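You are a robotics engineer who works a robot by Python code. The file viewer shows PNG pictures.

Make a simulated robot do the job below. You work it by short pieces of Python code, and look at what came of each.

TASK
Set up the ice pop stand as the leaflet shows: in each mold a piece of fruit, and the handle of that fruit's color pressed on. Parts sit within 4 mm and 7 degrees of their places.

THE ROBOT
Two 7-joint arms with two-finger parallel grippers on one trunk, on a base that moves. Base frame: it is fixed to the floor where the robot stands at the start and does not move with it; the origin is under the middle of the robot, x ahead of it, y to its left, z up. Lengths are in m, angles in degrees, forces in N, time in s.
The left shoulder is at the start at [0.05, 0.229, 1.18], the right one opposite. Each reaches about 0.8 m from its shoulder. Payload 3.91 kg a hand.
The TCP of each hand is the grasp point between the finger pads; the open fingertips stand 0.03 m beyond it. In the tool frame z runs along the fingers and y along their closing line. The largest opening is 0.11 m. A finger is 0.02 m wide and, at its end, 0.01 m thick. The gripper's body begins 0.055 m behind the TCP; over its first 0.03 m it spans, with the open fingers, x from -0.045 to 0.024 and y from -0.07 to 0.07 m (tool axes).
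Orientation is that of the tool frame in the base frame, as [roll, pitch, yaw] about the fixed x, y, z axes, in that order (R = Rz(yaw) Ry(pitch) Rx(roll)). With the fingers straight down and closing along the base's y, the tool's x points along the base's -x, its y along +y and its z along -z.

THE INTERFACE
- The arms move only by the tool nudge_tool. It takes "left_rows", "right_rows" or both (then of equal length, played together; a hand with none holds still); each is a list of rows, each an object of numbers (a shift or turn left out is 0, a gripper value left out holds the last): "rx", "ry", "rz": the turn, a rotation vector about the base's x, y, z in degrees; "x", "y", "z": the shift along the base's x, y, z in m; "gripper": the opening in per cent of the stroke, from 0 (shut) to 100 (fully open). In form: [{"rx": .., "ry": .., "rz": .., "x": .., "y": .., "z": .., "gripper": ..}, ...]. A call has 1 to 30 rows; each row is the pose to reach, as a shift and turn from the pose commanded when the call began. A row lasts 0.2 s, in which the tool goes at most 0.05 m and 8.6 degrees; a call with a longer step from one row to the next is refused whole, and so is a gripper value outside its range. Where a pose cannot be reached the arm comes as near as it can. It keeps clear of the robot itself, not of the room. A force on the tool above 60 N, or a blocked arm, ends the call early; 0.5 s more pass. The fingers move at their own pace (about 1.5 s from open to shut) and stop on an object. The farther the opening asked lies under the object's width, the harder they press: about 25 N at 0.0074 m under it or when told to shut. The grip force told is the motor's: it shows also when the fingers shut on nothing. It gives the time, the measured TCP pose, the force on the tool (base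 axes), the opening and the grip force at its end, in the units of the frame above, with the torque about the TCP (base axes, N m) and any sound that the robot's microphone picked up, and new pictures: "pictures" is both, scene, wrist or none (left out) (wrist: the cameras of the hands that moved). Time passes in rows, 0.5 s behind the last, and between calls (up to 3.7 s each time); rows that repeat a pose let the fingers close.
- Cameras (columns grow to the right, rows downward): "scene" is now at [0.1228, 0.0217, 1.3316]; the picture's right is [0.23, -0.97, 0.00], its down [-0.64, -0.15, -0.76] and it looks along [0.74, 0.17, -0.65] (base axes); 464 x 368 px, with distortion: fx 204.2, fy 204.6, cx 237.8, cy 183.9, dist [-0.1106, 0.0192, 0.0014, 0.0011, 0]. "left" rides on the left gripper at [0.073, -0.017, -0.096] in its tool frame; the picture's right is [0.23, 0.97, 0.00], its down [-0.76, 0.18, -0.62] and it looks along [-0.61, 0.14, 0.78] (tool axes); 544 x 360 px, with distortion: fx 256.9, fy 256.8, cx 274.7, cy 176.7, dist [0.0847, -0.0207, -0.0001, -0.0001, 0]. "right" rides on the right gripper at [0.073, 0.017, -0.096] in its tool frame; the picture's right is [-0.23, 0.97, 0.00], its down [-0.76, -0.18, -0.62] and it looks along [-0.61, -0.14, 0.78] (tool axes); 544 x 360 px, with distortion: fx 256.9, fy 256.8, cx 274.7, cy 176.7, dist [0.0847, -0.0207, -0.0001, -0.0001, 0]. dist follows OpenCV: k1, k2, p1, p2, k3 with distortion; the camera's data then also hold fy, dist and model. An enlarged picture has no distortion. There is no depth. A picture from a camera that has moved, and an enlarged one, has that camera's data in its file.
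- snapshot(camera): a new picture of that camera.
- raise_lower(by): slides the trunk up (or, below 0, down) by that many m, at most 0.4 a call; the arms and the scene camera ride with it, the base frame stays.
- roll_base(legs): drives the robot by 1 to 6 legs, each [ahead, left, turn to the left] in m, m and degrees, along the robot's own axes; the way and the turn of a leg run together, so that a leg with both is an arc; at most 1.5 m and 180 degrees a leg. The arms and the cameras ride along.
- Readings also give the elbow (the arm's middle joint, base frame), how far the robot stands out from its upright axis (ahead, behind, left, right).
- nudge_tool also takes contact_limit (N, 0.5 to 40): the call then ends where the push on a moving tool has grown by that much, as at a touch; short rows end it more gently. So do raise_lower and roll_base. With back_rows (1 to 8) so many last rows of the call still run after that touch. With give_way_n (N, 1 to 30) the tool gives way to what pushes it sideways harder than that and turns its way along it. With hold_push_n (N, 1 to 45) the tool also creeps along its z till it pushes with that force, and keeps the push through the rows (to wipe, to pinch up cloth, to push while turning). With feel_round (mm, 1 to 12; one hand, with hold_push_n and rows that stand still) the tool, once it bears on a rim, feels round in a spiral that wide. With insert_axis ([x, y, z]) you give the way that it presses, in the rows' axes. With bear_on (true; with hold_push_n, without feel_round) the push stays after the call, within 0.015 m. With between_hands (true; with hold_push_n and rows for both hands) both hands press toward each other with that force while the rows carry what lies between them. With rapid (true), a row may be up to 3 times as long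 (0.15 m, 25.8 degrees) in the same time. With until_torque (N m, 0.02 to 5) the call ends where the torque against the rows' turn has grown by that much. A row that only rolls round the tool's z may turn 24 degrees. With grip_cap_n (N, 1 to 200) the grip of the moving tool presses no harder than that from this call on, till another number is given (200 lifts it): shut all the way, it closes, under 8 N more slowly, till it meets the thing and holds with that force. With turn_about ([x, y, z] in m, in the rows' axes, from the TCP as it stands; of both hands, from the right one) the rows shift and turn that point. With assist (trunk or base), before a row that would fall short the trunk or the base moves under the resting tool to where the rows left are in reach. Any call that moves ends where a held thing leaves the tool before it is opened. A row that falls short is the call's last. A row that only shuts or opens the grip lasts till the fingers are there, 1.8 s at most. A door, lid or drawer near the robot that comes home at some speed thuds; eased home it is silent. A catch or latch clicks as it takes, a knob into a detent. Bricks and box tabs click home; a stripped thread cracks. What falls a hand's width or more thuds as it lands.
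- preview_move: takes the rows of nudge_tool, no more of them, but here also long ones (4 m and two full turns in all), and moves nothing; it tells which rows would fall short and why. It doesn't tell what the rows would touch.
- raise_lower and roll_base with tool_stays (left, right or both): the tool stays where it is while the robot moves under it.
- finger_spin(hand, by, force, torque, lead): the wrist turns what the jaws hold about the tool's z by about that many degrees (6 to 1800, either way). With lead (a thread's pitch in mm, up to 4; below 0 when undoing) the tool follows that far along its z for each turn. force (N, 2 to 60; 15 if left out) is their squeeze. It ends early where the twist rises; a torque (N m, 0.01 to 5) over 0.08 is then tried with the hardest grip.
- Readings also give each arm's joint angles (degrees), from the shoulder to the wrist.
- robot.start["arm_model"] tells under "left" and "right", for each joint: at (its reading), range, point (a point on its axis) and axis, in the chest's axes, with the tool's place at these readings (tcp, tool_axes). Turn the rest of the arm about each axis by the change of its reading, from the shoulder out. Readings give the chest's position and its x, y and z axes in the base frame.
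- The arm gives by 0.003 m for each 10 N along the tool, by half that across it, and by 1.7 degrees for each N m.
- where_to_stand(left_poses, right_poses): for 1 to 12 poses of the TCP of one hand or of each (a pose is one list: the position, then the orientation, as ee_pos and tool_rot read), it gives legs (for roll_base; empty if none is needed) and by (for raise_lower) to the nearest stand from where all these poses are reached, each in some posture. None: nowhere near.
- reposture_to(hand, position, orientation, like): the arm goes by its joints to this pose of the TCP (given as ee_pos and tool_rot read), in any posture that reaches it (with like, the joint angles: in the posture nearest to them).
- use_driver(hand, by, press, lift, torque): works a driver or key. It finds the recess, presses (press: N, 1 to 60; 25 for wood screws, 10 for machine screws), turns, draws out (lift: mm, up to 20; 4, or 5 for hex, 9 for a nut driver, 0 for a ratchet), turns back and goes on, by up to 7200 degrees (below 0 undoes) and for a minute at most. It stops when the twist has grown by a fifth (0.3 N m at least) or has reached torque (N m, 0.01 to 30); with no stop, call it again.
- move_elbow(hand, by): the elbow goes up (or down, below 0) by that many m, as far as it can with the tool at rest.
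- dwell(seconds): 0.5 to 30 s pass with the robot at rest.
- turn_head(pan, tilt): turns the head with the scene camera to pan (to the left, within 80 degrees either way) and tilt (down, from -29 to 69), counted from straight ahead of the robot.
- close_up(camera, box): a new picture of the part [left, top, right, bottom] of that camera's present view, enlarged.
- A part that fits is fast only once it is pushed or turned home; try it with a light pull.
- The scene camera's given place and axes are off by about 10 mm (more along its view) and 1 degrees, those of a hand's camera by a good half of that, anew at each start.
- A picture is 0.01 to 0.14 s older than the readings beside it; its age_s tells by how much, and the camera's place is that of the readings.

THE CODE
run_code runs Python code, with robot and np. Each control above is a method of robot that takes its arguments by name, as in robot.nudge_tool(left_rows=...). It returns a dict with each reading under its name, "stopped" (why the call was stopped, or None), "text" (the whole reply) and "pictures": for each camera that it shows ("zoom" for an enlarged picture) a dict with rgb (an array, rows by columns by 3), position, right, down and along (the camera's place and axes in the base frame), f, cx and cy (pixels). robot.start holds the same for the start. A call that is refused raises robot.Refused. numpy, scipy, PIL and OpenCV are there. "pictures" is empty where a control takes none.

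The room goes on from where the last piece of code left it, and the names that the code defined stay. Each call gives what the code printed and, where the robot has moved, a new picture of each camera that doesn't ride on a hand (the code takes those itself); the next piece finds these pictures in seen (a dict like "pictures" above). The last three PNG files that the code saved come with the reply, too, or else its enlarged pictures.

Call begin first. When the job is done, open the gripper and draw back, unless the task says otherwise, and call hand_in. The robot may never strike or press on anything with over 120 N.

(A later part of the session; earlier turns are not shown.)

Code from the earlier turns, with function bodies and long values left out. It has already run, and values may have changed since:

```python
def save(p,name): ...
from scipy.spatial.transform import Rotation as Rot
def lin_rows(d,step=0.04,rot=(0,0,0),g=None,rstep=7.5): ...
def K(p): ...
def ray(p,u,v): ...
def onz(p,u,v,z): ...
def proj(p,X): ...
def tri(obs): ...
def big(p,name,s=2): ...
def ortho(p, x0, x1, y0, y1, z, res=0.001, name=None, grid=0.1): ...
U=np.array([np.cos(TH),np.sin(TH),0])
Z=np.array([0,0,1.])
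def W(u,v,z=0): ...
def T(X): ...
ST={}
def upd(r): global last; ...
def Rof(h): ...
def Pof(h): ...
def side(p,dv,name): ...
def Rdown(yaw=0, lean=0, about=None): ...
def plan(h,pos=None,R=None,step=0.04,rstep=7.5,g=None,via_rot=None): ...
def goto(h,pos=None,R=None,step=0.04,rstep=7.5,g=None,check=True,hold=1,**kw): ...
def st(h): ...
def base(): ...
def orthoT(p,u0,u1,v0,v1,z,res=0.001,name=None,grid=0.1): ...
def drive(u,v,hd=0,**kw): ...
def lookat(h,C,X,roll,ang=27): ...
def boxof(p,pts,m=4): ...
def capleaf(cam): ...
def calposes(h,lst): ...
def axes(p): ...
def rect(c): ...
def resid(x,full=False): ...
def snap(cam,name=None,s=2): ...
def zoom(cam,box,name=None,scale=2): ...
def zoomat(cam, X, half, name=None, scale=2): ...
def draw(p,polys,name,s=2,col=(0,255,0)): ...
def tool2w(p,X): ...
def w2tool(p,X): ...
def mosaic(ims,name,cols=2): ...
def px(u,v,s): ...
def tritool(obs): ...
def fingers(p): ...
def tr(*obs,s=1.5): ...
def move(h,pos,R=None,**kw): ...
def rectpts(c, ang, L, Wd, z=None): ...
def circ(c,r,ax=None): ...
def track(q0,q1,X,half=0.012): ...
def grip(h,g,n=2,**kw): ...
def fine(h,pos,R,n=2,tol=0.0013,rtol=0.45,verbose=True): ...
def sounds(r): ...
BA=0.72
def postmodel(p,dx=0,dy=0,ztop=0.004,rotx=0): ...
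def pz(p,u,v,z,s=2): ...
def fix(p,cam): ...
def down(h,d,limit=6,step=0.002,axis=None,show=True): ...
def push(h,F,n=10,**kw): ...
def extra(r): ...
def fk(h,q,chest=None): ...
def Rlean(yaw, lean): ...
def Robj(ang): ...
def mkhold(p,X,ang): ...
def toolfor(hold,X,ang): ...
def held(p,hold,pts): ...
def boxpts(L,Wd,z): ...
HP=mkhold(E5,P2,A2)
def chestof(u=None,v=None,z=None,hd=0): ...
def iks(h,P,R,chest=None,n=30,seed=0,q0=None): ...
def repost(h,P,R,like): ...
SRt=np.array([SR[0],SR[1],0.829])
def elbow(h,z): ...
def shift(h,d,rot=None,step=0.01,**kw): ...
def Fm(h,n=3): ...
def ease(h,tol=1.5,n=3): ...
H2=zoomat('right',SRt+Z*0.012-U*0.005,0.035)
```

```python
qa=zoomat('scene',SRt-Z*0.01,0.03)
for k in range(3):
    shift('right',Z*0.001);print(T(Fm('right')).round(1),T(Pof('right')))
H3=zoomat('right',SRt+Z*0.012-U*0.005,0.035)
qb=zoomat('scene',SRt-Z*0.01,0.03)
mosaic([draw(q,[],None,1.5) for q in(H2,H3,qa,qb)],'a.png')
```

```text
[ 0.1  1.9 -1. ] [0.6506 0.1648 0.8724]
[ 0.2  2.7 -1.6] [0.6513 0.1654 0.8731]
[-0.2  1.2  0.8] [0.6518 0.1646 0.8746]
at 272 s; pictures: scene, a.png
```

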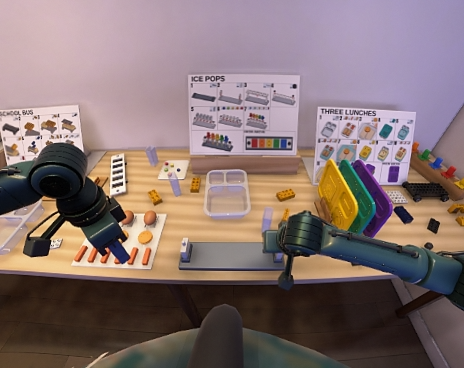

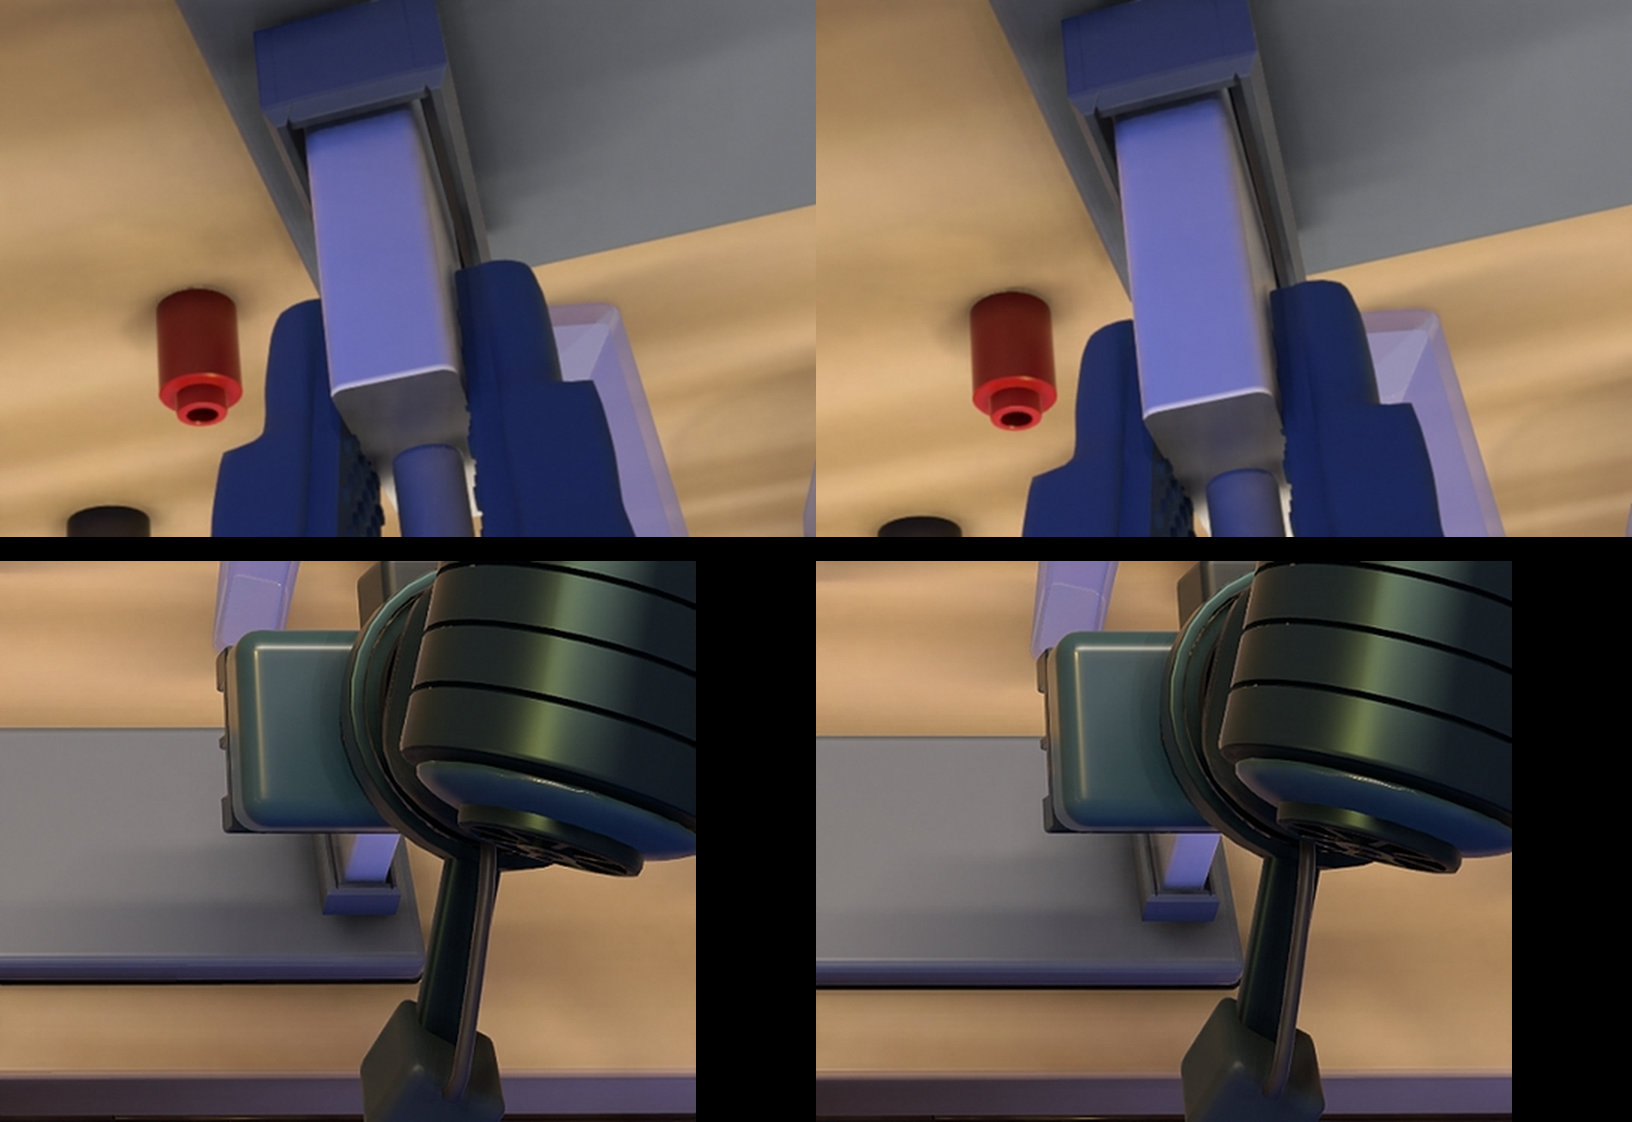

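```python
shift('right',W(0.0008,0.0006,0))
r=push('right',38,14,insert_axis=[0,0,-1])
shift('right',Z*0.008);print(T(Fm('right')).round(1),T(Pof('right')))
for k in range(4):
    shift('right',Z*0.002);print(T(Fm('right')).round(1),T(Pof('right')))
    if Pof('right')[2]>0.872: break
H3=zoomat('right',SRt+Z*0.012-U*0.005,0.035)
mosaic([draw(q,[],None,1.5) for q in(H2,H3)],'a.png')
```

```text
push: None [0.6523 0.165  0.8634] F [-3.1 -4.3 34.6] M [-0.16 -0.11 -0.04] gap 0.0135
    []
[-0.3 -3.6 16.7] [0.6525 0.1652 0.8635]
[-0.1 -4.6 15.2] [0.6525 0.1653 0.8636]
[ 1.6 -0.6  9.1] [0.6527 0.1652 0.8638]
[ 1.7 -0.5  3.9] [0.6536 0.1669 0.862 ]
[ 3.1 -0.6  1.8] [0.6531 0.1669 0.8621]
at 282 s; pictures: scene, a.png
```

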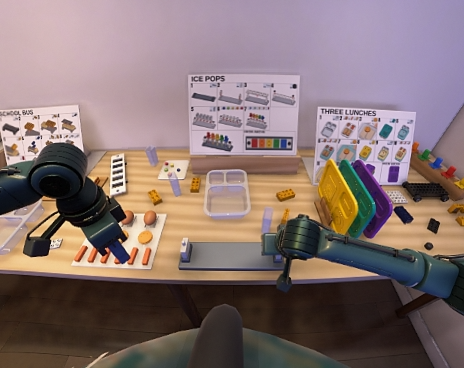

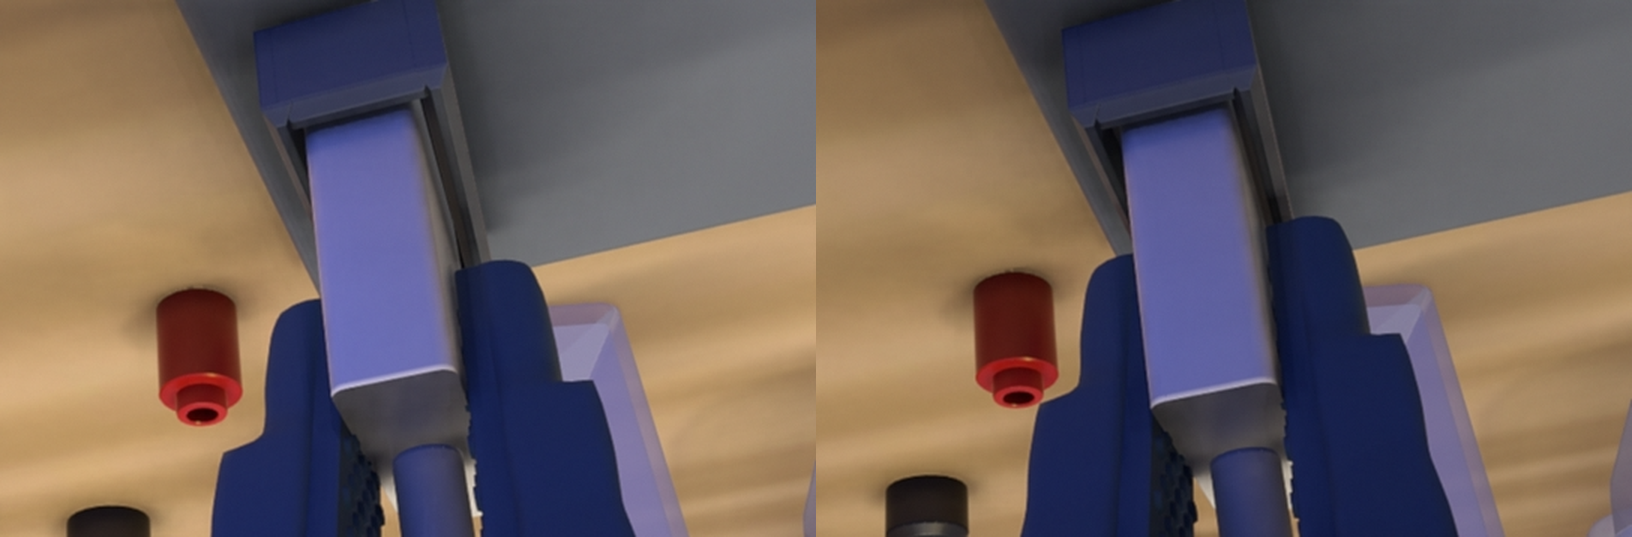

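```python
for k in range(2):
    shift('right',Z*0.002);print(T(Fm('right')).round(1),T(Pof('right')))
H4=zoomat('right',SRt+Z*0.012-U*0.005,0.035)
r=down('right',0.01,8)
grip('right',32)
zt=Rof('right').as_matrix()[:,2]
goto('right',Pof('right')+Z*0.03-zt*0.03,step=0.015);st('right')
H5=zoomat('right',SRt+Z*0.022,0.045)
mosaic([draw(q,[rectpts(SRt,BA,0.044,0.0136,0.866)],None,1.5) for q in(H3,H4,H5)],'a.png')
```

```text
[ 4.1 -0.7  0.4] [0.6531 0.1669 0.8622]
[ 0.3 -0.5 -1.7] [0.6517 0.1646 0.8649]
down: stopped in row 5 (right hand): the force on the tool changed by as much as was asked; the commanded pose now lies on the row's line, as far along as the tool got [0.6519 0.1652 0.8633] F [ 0.1 -0.3  1.4] M [-0.   -0.02  0.  ] []
gap 0.0353 gf 0.2 F [0.1 0.5 0.2]
right uvz [0.6402 0.1648 0.9189] z [ 0.426  0.017 -0.905] y [-0.02   1.     0.009] F [ 0.1 -0.4 -0.8] gap 0.0353 gf 0.0 q [46.7, 38.0, -69.5, 125.3, 33.3, -94.3, 73.3] elb [ 0.483 -0.124  1.043]
at 288 s; pictures: scene, a.png
```

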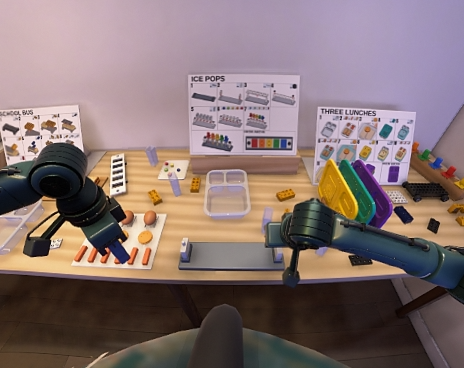

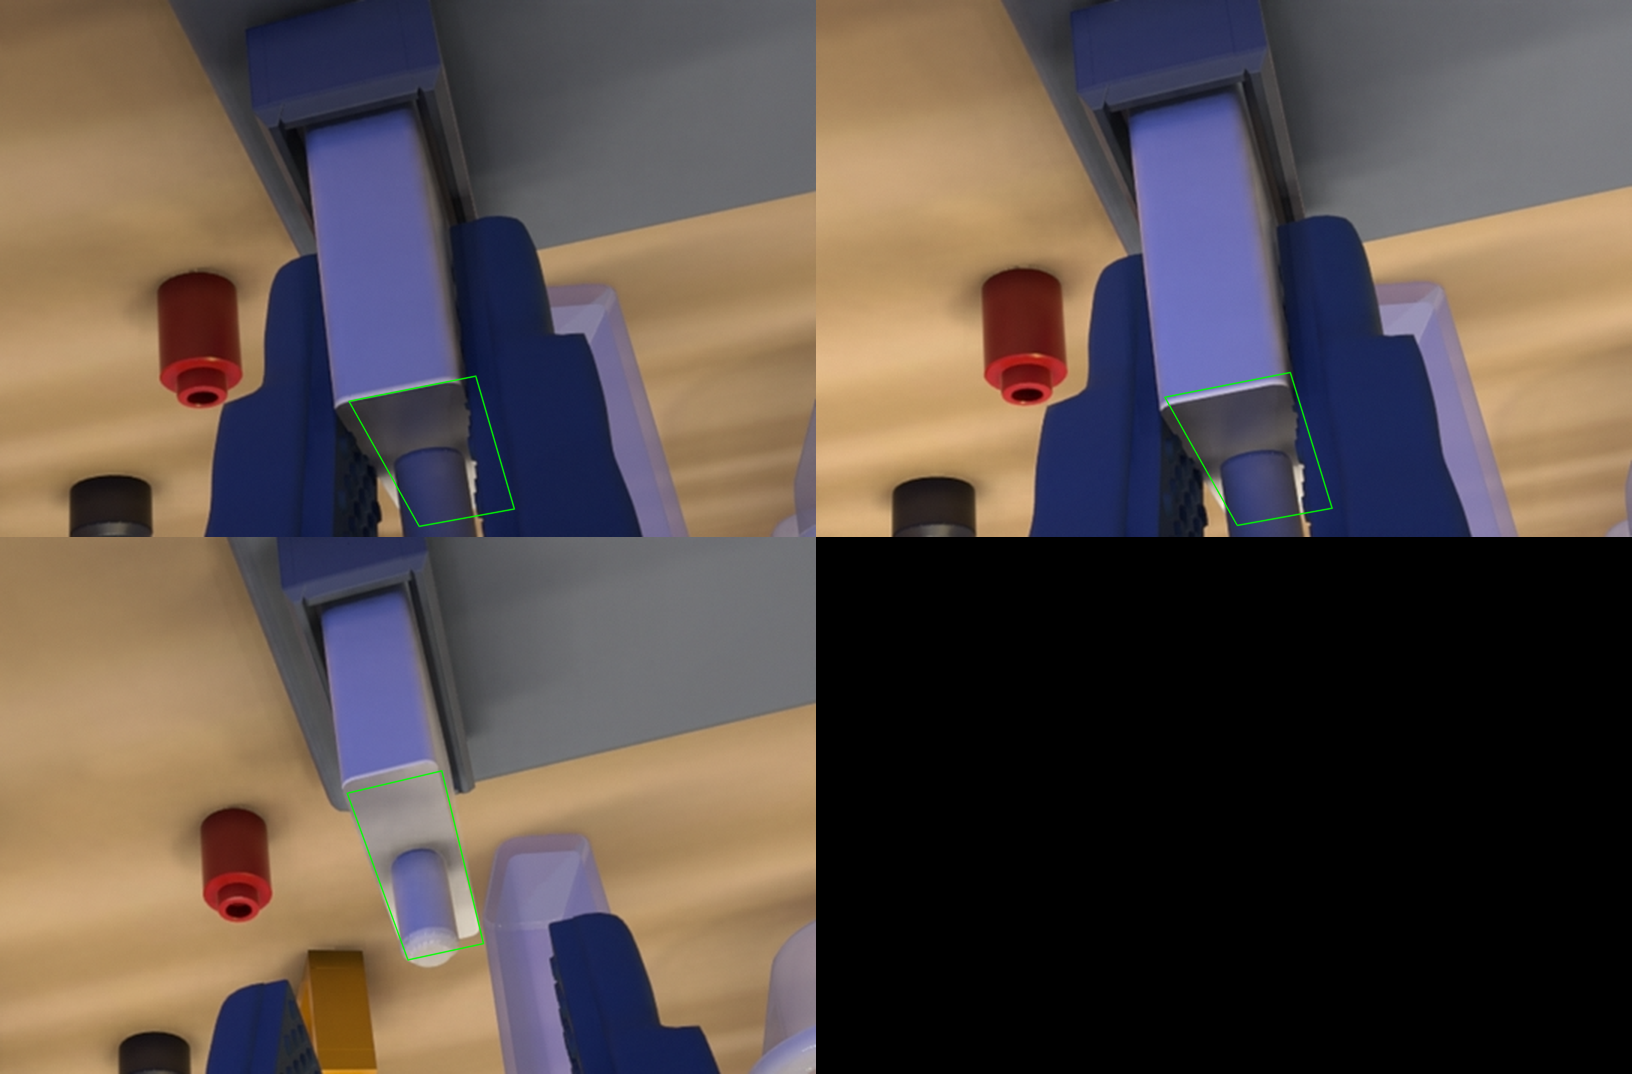

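```python
goto('right',W(0.62,0.12,1.06),Rdown(0));st('right')
goto('left',W(0.50,0.68,1.06),Rdown(-90));st('left')
R=Rot.from_rotvec(-U*np.radians(40))*Rdown(-90)
goto('left',W(0.44,0.70,0.98),R);st('left');base()
L3=snap('left','a.png');side(L3,0.1,'b.png')
```

```text
right uvz [0.6198 0.1212 1.0598] z [-0.     0.003 -1.   ] y [-0.003  1.     0.003] F [-0.5  0.4 -0.8] gap 0.0353 gf 0.0 q [73.7, 42.7, -63.1, 119.9, 87.2, -109.2, 73.6] elb [ 0.525 -0.147  1.151]
left uvz [0.499  0.6797 1.0597] z [ 0.    -0.005 -1.   ] y [1. 0. 0.] F [ 0.2 -0.3 -0.1] gap 0.0352 gf 0.1 q [67.1, 106.2, -61.6, 134.3, 99.2, -90.0, -60.2] elb [0.23  0.812 1.246]
left uvz [0.4421 0.6996 0.9804] z [ 0.005 -0.643 -0.766] y [1.    0.001 0.005] F [ 0.2 -0.   0. ] gap 0.0352 gf 0.1 q [72.4, 117.7, -97.4, 116.0, 129.5, -72.4, -107.4] elb [0.167 0.794 1.25 ]
base uv [0.2397 0.2776] hd -0.1 chest z 1.2154 out [0.426, 0.295, 0.595, 0.496]
at 293 s; pictures: scene, a.png, b.png
```

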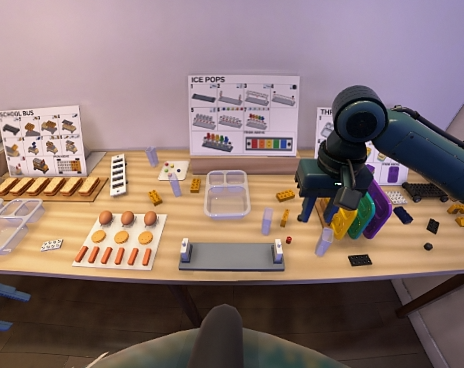

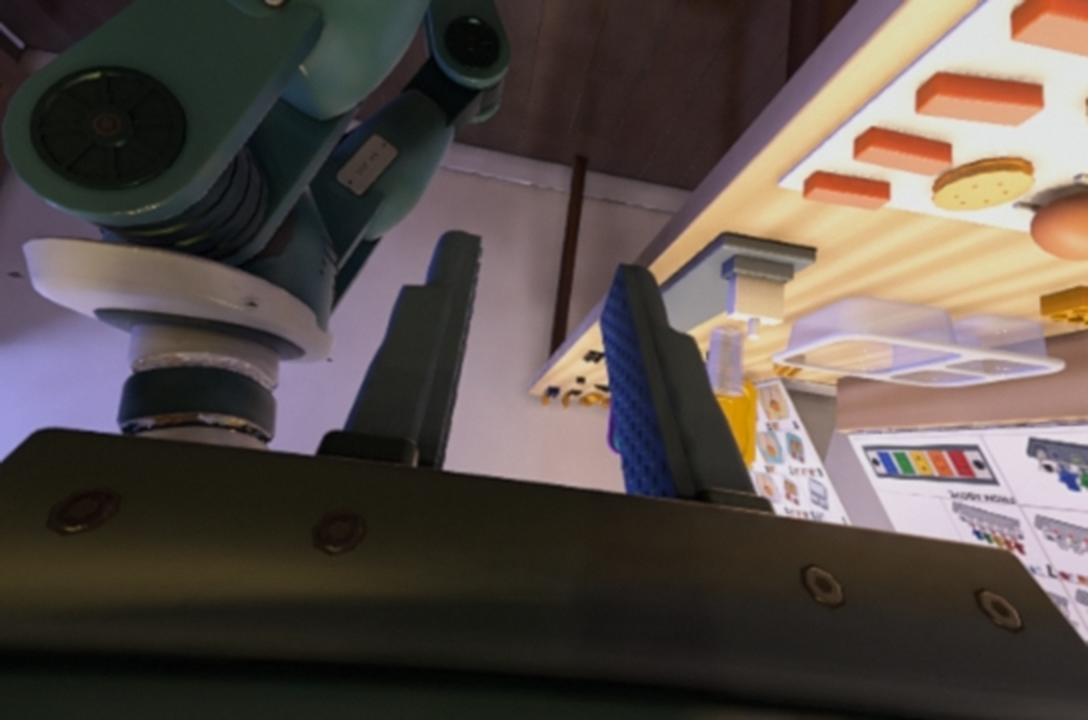

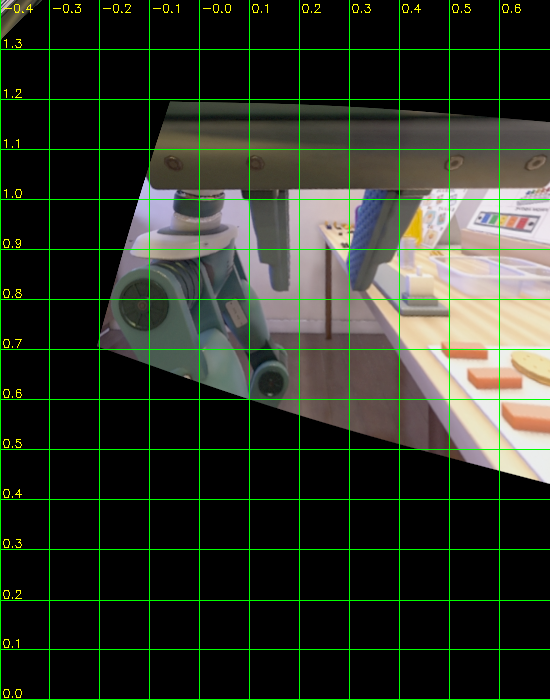

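```python
goto('right',W(0.62,0.12,1.14),Rdown(0))
upd(robot.raise_lower(by=-0.11));base();st('left')
L4=snap('left');side(L4,0.1,'a.png')
goto('left',Pof('left')+W(0,0,0.04),Rot.from_rotvec(-U*np.radians(15))*Rdown(-90));st('left')
L5=snap('left');side(L5,0.1,'b.png')
```

```text
err [-0.0011 -0.0025  0.0012]
base uv [0.2397 0.2776] hd -0.1 chest z 1.1031 out [0.425, 0.295, 0.595, 0.499]
left uvz [0.4405 0.7008 0.8722] z [ 0.002 -0.64  -0.768] y [1.    0.    0.003] F [ 0.1 -0.1 -0.3] gap 0.0352 gf 0.0 q [71.8, 118.0, -96.5, 116.2, 129.8, -72.7, -107.2] elb [0.167 0.791 1.141]
left uvz [0.4408 0.7003 0.911 ] z [ 0.005 -0.255 -0.967] y [1.    0.001 0.005] F [-0.4  0.2  0.3] gap 0.0352 gf 0.1 q [66.9, 123.3, -78.3, 132.5, 109.3, -73.5, -84.0] elb [0.148 0.78  1.171]
at 298 s; pictures: scene, a.png, b.png
```

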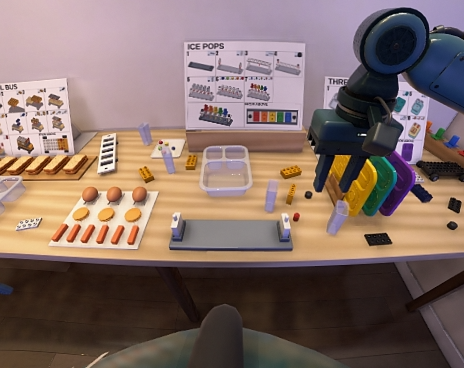

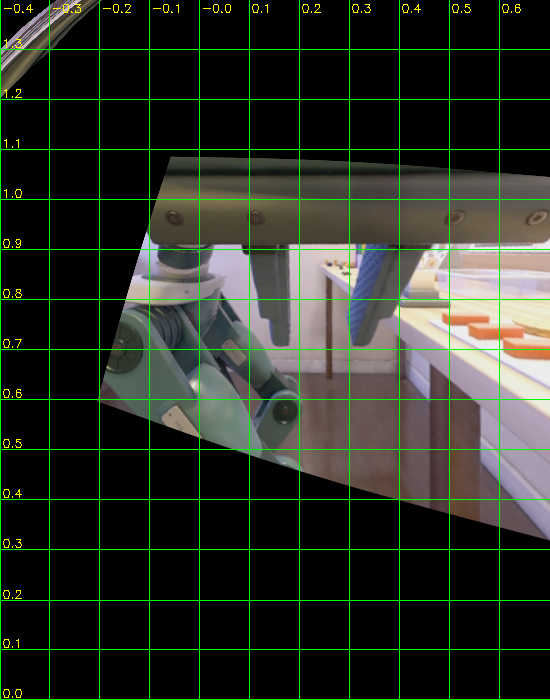

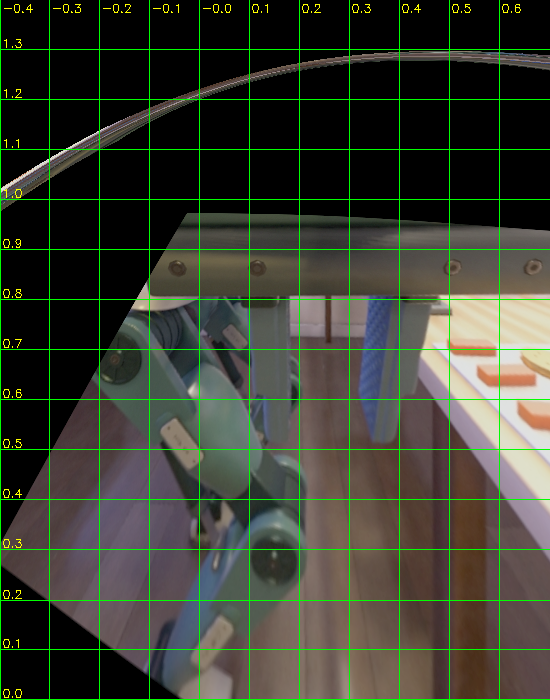

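```python
upd(robot.raise_lower(by=0.10))
goto('left',W(0.50,0.66,1.06),Rdown(-60));st('left')
goto('left',W(0.62,0.52,1.06),Rdown(0));st('left')
goto('right',W(0.62,0.08,1.08),Rdown(0));st('right')
drive(0.30,0.80);drive(0.46,0.80)
snap('scene','a.png')
```

```text
left uvz [0.4989 0.6593 1.0603] z [ 0.005  0.005 -1.   ] y [0.862 0.508 0.007] F [-0.7  0.7  0.3] gap 0.0352 gf 0.0 q [61.4, 104.7, -53.7, 137.0, 100.6, -90.7, -24.8] elb [0.24  0.815 1.246]
err [-0.0008  0.0027  0.0024]
left uvz [0.6192 0.5227 1.0624] z [-0.004 -0.005 -1.   ] y [ 0.005  1.    -0.005] F [ 0.2 -0.2  0.2] gap 0.0352 gf 0.0 q [73.5, 58.5, -61.3, 121.5, 90.5, -106.7, 60.6] elb [0.464 0.763 1.162]
right uvz [0.6214 0.0808 1.0807] z [ 0.002  0.003 -1.   ] y [-0.002  1.     0.003] F [-0.5 -0.5 -0.1] gap 0.0353 gf 0.1 q [93.7, 53.6, -81.5, 120.2, 97.8, -98.6, 67.1] elb [ 0.49  -0.188  1.22 ]
base uv [0.296  0.8084] hd 0.2 chest z 1.2063 out [0.426, 0.295, 0.554, 0.528]
base uv [0.4658 0.7979] hd -0.1 chest z 1.2057 out [0.427, 0.295, 0.553, 0.528]
at 311 s; pictures: scene, a.png
```

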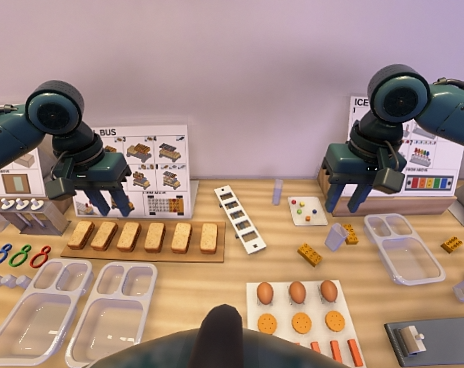

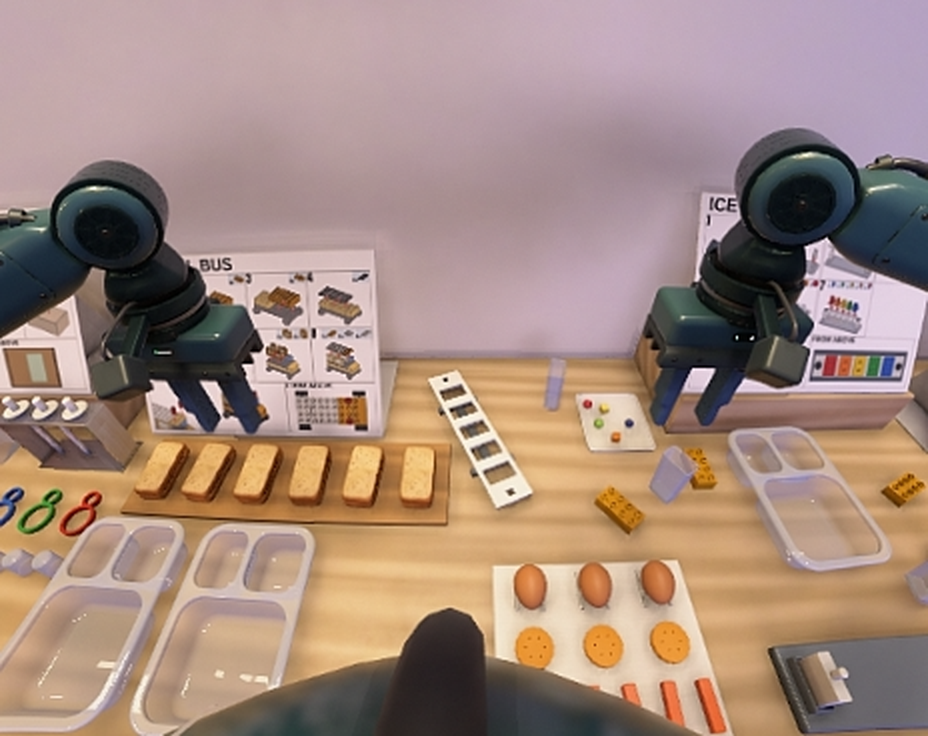

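```python
F0=zoomat('scene',W(1.04,0.78,0.815),0.14,'a.png')
grip('left',80)
goto('left',W(0.90,0.85,1.06),Rdown(20));goto('left',W(0.99,0.78,0.98),Rdown(25));st('left')
F1=snap('left');F1z=zoomat('left',W(0.98,0.77,0.815),0.1,'b.png')
F1y=zoomat('left',W(1.11,0.83,0.815),0.08,'c.png')
```

```text
gap 0.0876 gf 0.1 F [-0.1 -0.1  0.5]
err [-0.0009  0.0063 -0.0053]
err [ 0.0012 -0.0051  0.002 ]
left uvz [0.9912 0.7749 0.982 ] z [-0.001  0.003 -1.   ] y [-0.421  0.907  0.003] F [-0.3  0.4 -0.4] gap 0.0876 gf 0.0 q [82.2, 2.7, -83.2, 62.7, 80.2, -92.3, 84.1] elb [0.821 1.024 1.162]
at 315 s; pictures: scene, a.png, b.png, c.png
```

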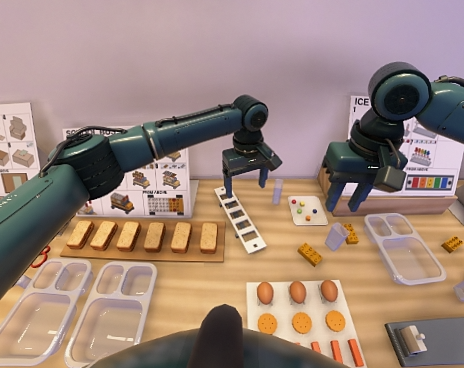

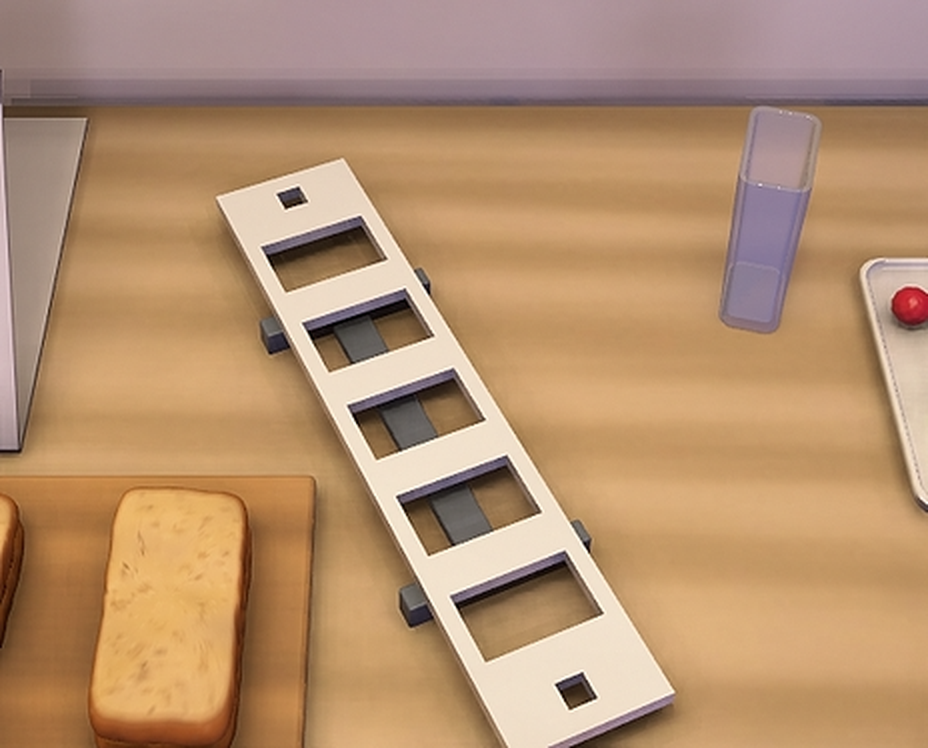

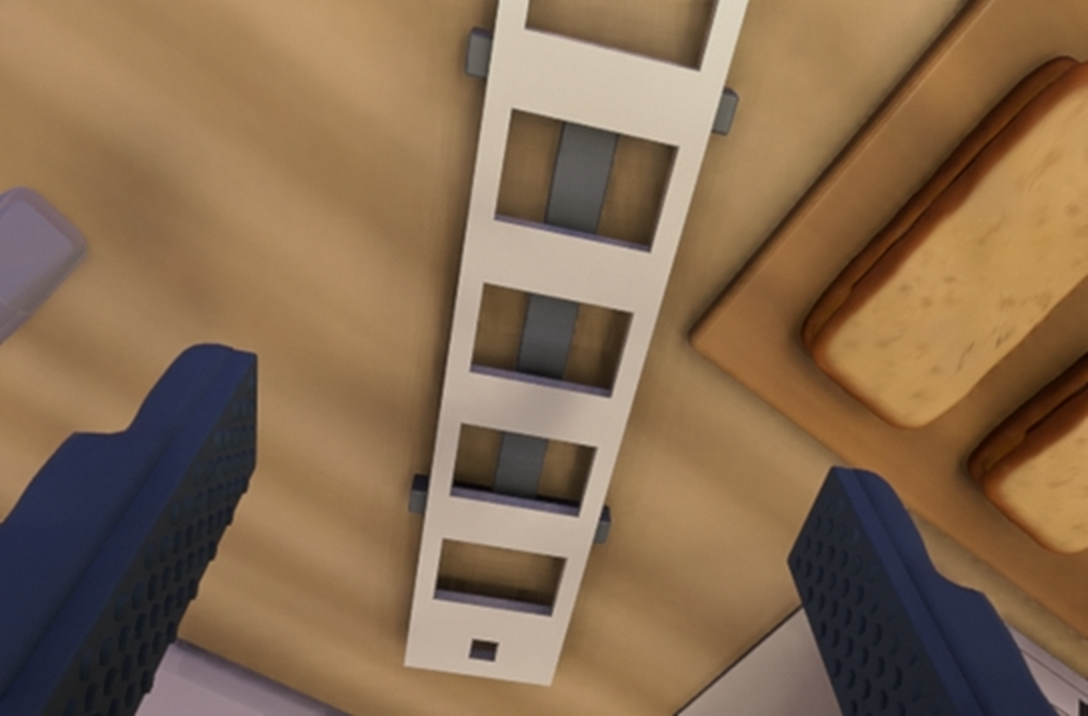

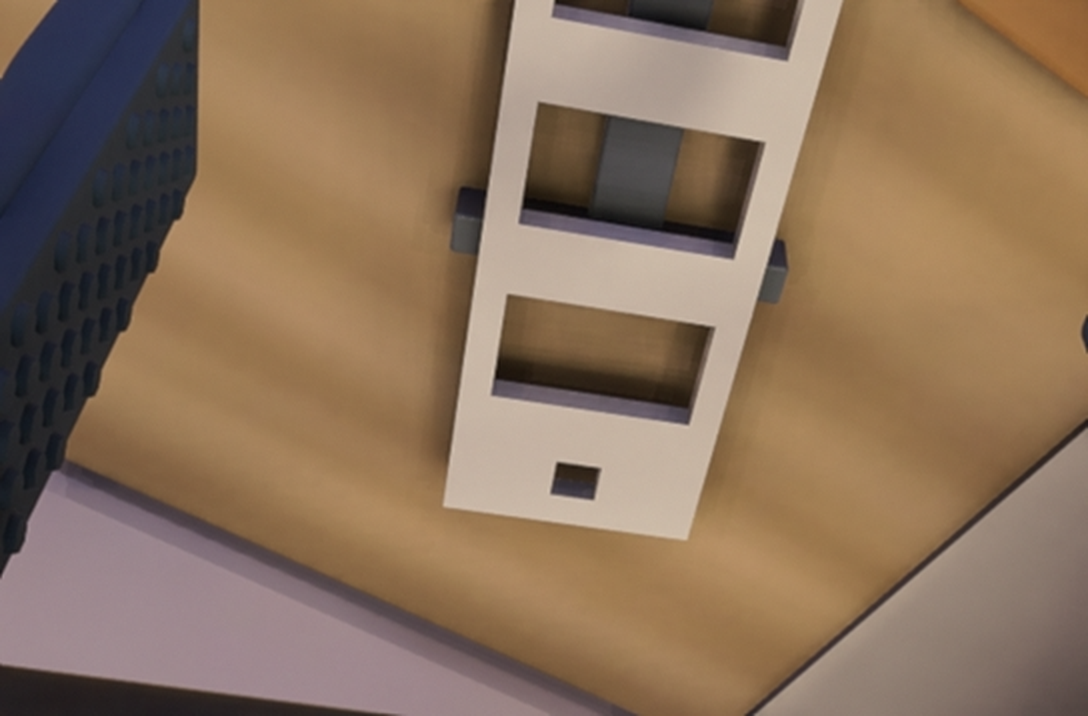

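```python
goto('left',W(1.0,0.80,0.96),Rdown(-40));st('left')
F2=zoomat('left',W(1.03,0.79,0.815),0.1,'a.png')
```

```text
left uvz [0.9989 0.7999 0.9618] z [-0.001 -0.001 -1.   ] y [ 0.641  0.767 -0.002] F [-0.   0.5 -0.3] gap 0.0876 gf 0.1 q [81.1, 6.2, -86.3, 63.7, 81.0, -88.4, 17.4] elb [0.82  1.039 1.163]
at 317 s; pictures: scene, a.png
```

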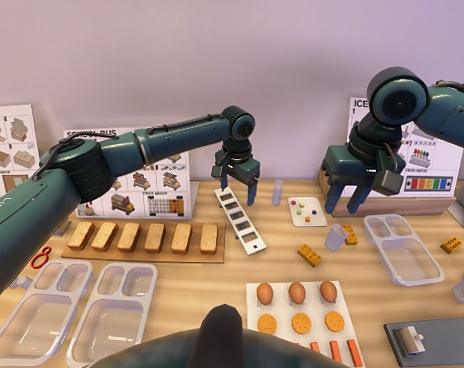

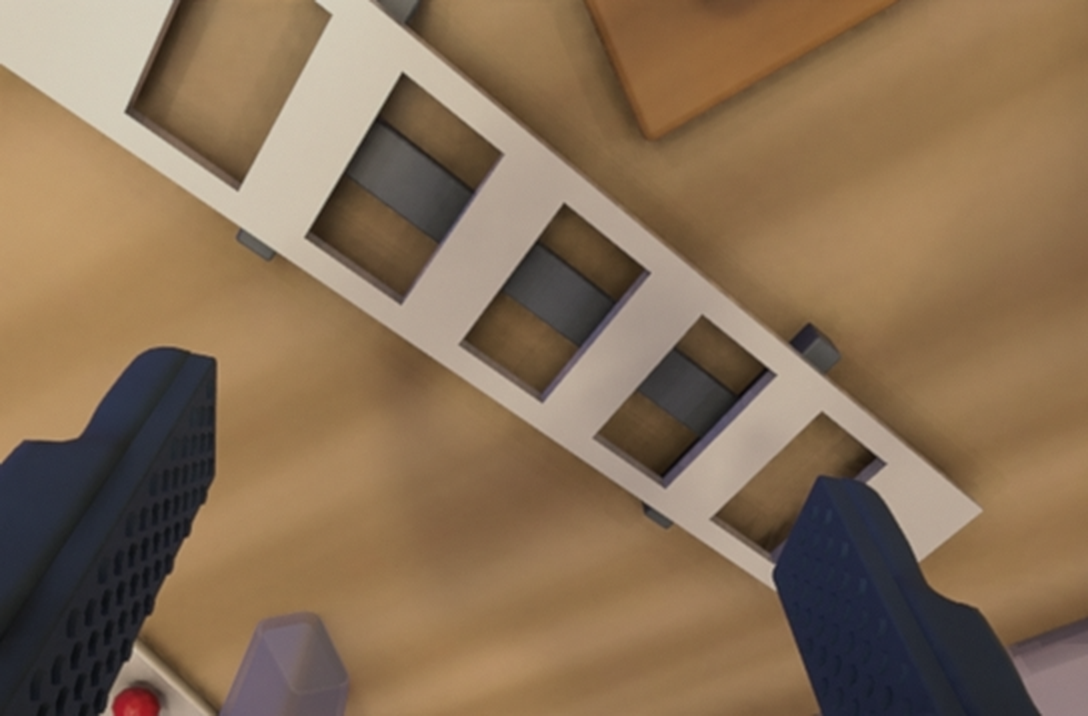

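```python
h3=[tr((F1z,484,283),(F2,459,344),(F0,485,421),s=2),tr((F1z,634,313),(F2,565,203),(F0,377,459),s=2),tr((F1z,470,370),(F2,542,402),(F0,455,369),s=2),tr((F1z,611,397),(F2,651,272),(F0,346,406),s=2)]
h2=[tr((F1z,512,108),(F2,304,237),(F0,541,510),s=2),tr((F1z,679,147),(F2,402,73),(F0,428,554),s=2),tr((F1z,495,219),(F2,401,304),(F0,508,456),s=2),tr((F1z,651,252),(F2,504,154),(F0,396,498),s=2)]
h4=[tr((F1z,461,423),(F2,593,438),(F0,434,337),s=2),tr((F1z,597,447),(F2,703,315),(F0,331,372),s=2),tr((F1z,450,496),(F2,665,488),(F0,408,289),s=2),tr((F1z,579,517),(F2,777,375),(F0,302,324),s=2)]
c3,c2_,c4_=np.mean(h3,0),np.mean(h2,0),np.mean(h4,0);d=T(c4_-c2_);PA=np.degrees(np.arctan2(d[1],d[0]));print(T(c3),np.linalg.norm(d)/2,PA,np.linalg.norm(h3[0]-h3[1]),np.linalg.norm(h3[0]-h3[2]))
zt_=np.mean([c3[2],c2_[2],c4_[2]]);PC=(c3+c2_+c4_)/3
e=[pz(F1y,444,507,zt_),pz(F1y,688,540,zt_),pz(F1y,551,494,zt_),pz(F1y,594,500,zt_),pz(F1y,557,461,zt_),pz(F1y,601,467,zt_),pz(F0,575,691,zt_),pz(F0,676,695,zt_)]
print(np.array([Robj(PA).inv().apply(x-PC)*1000 for x in e]))
```

```text
[1.0134 0.773  0.8226] [0.2, 0.8, 0.6]
[0.9948 0.8128 0.8226] [0.4, 0.9, 0.5]
[1.0377 0.7844 0.8233] [0.5, 0.7, 0.3]
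[1.0196 0.8248 0.8221] [0.6, 1.1, 1.0]
[0.9724 0.7536 0.8237] [0.2, 0.6, 0.4]
[0.9539 0.7934 0.8227] [0.3, 1.0, 0.7]
[0.9972 0.7652 0.8227] [0.5, 0.8, 0.5]
[0.9787 0.8054 0.8214] [0.5, 1.2, 0.8]
[1.0543 0.7922 0.823 ] [0.4, 0.9, 0.7]
[1.0357 0.8319 0.8228] [0.6, 0.8, 0.4]
[1.078  0.8035 0.8246] [0.3, 0.5, 0.2]
[1.0605 0.8441 0.8224] [0.6, 1.2, 1.0]
[1.0164 0.7988 0.8226] 0.04509991182261556 25.29964073741646 0.04397370956734847 0.026931153514572554
[[ 139.1576  -28.576     0.    ]
 [ 138.918    29.2488    0.    ]
 [ 130.3758   -4.8254    0.    ]
 [ 130.3573    5.2199    0.    ]
 [ 120.0457   -4.9808    0.    ]
 [ 119.9428    5.1013    0.    ]
 [-127.1066    0.9955    0.    ]
 [-142.032   -28.4415    0.    ]]
at 317 s; pictures: none, as the robot has not moved
```

```python
print('board corner',T(pz(F2,651,138,0.81)))
PC[2]=0.8226
def plate(C,ang):
    Rr=Robj(ang);out=[rectpts(C,ang,0.28,0.058)]
    for k in range(-2,3): out.append(rectpts(C+Rr.apply([0.045*k,0,0]),ang,0.027,0.044))
    for k in(-1,1): out.append(rectpts(C+Rr.apply([0.126*k,0,0]),ang,0.0102,0.0102))
    return out
grip('left',66)
move('left',PC+Z*0.06,Rdown(PA));st('left')
q=zoomat('left',PC,0.06);draw(q,plate(PC,PA)+fingers(q),'a.png')
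```

```text
board corner [0.9951 0.8362 0.81  ]
gap 0.0732 gf 0.1 F [-0.  -0.9  0.5]
left uvz [1.0176 0.7991 0.8825] z [-0.001 -0.002 -1.   ] y [-0.429  0.903 -0.002] F [ 0.5 -0.5  0. ] gap 0.0732 gf 0.0 q [73.1, 0.7, -85.9, 49.7, 74.8, -82.0, 74.9] elb [0.812 1.016 1.117]
at 320 s; pictures: scene, a.png
```

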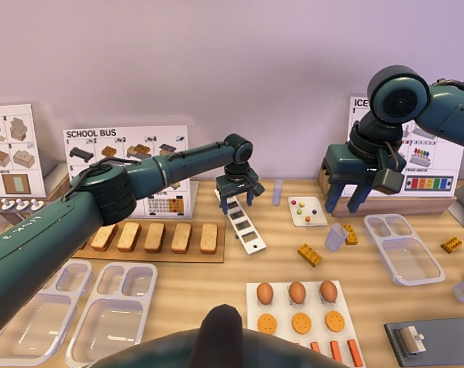

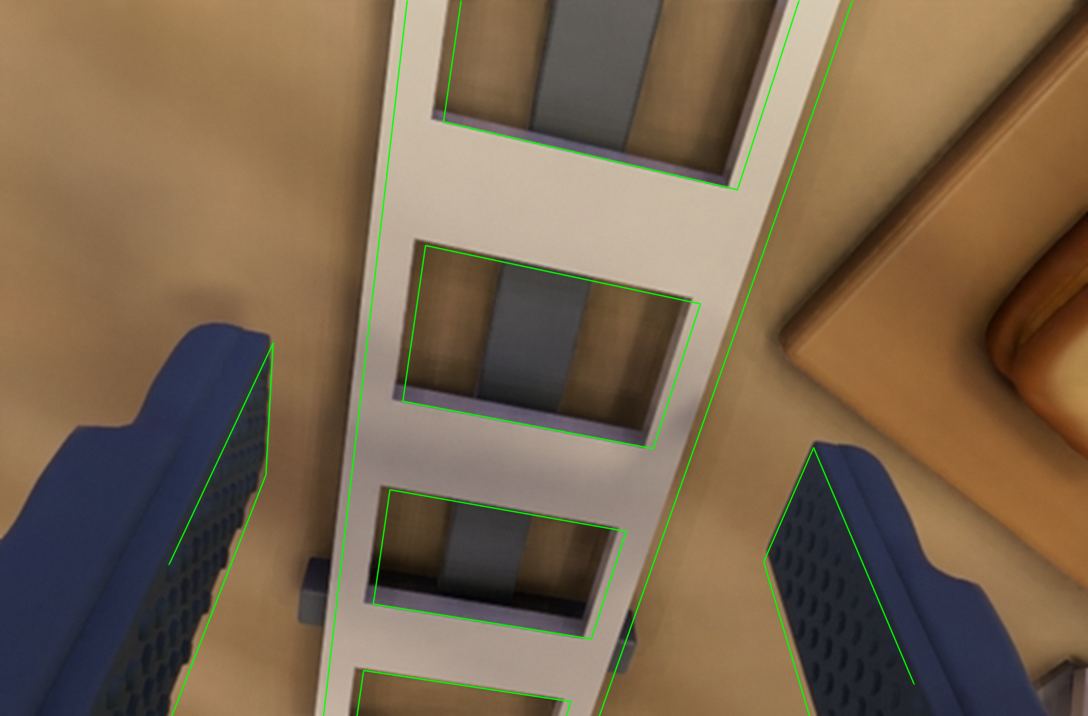

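```python
tr((F2,651,136),(q,786,345),(F1z,697,342),(F0,314,480),s=2)
grip('left',61.5)
G=PC+Robj(PA).apply([0,-0.001,0]);G[2]=0.8405
r=goto('left',G,Rdown(PA),step=0.01,contact_limit=4);st('left')
q=zoomat('left',PC,0.055);draw(q,plate(PC,PA)+fingers(q),'a.png');print(T(q['tcp']))
zoomat('scene',PC,0.06,'b.png')
```

```text
[0.9937 0.8367 0.8104] [1.0, 1.6, 2.1, 0.1]
gap 0.0677 gf 0.1 F [-0.1 -0.2  0.6]
left uvz [1.0171 0.798  0.8398] z [-0.002 -0.001 -1.   ] y [-0.429  0.903 -0.   ] F [-0.1  0.   0.4] gap 0.0677 gf 0.0 q [69.3, -1.9, -86.6, 43.6, 72.7, -77.9, 72.0] elb [0.806 0.997 1.099]
[1.018  0.7982 0.8417]
at 323 s; pictures: scene, a.png, b.png
```

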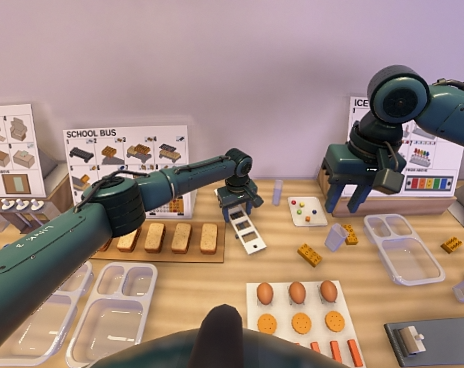

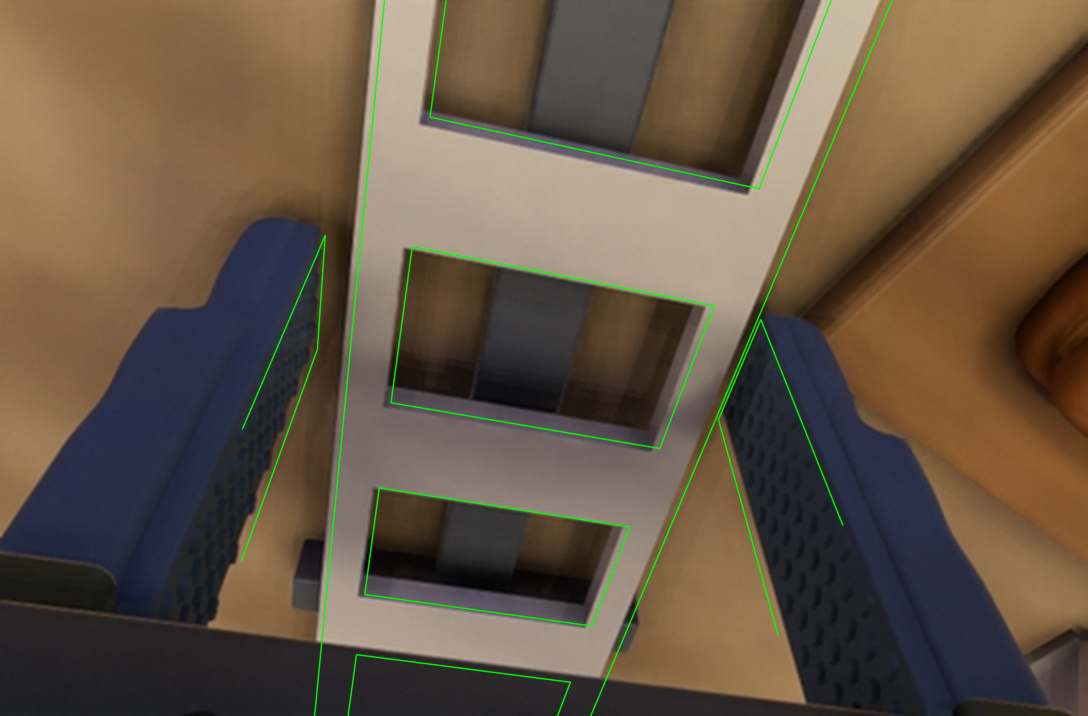

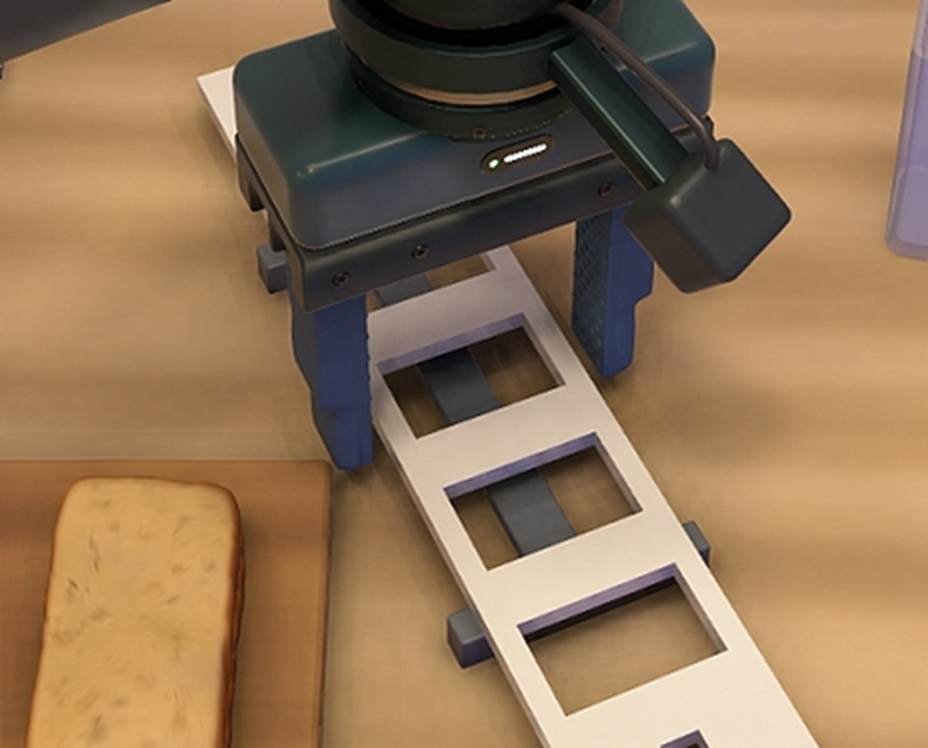

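```python
shift('left',-Z*0.001)
grip('left',0,3)
F3=zoomat('left',PC,0.055)
goto('left',Pof('left')+Z*0.04,step=0.01);st('left')
F4=zoomat('left',PC+Z*0.04,0.055)
HPL=mkhold(F3,PC+Robj(PA).apply([0.0005,-0.001,0]),PA);print(HPL['t'],HPL['R'].as_euler('xyz',degrees=True))
def platelocal():
    out=[boxpts(0.28,0.058,0)]
    for k in range(-2,3): out.append(boxpts(0.027,0.044,0)+[0.045*k,0,0])
    for k in(-1,1): out.append(boxpts(0.0102,0.0102,0)+[0.126*k,0,0])
    return out
mosaic([draw(q,[held(q,HPL,x) for x in platelocal()],None,1.5) for q in(F3,F4)],'a.png')
zoomat('scene',PC+Z*0.03,0.15,'b.png')
```

```text
gap 0.0582 gf 25.3 F [ 0.6 -0.2 -0.8]
left uvz [1.0188 0.7985 0.8794] z [-0.003 -0.001 -1.   ] y [-0.426  0.905 -0.   ] F [-0.2  0.4  0.1] gap 0.0582 gf 24.7 q [73.4, 0.5, -86.9, 49.4, 75.6, -81.5, 74.6] elb [0.81  1.012 1.116]
[ 0.0017 -0.0002  0.019 ] [-179.946     0.1474  179.7343]
at 326 s; pictures: scene, a.png, b.png
```

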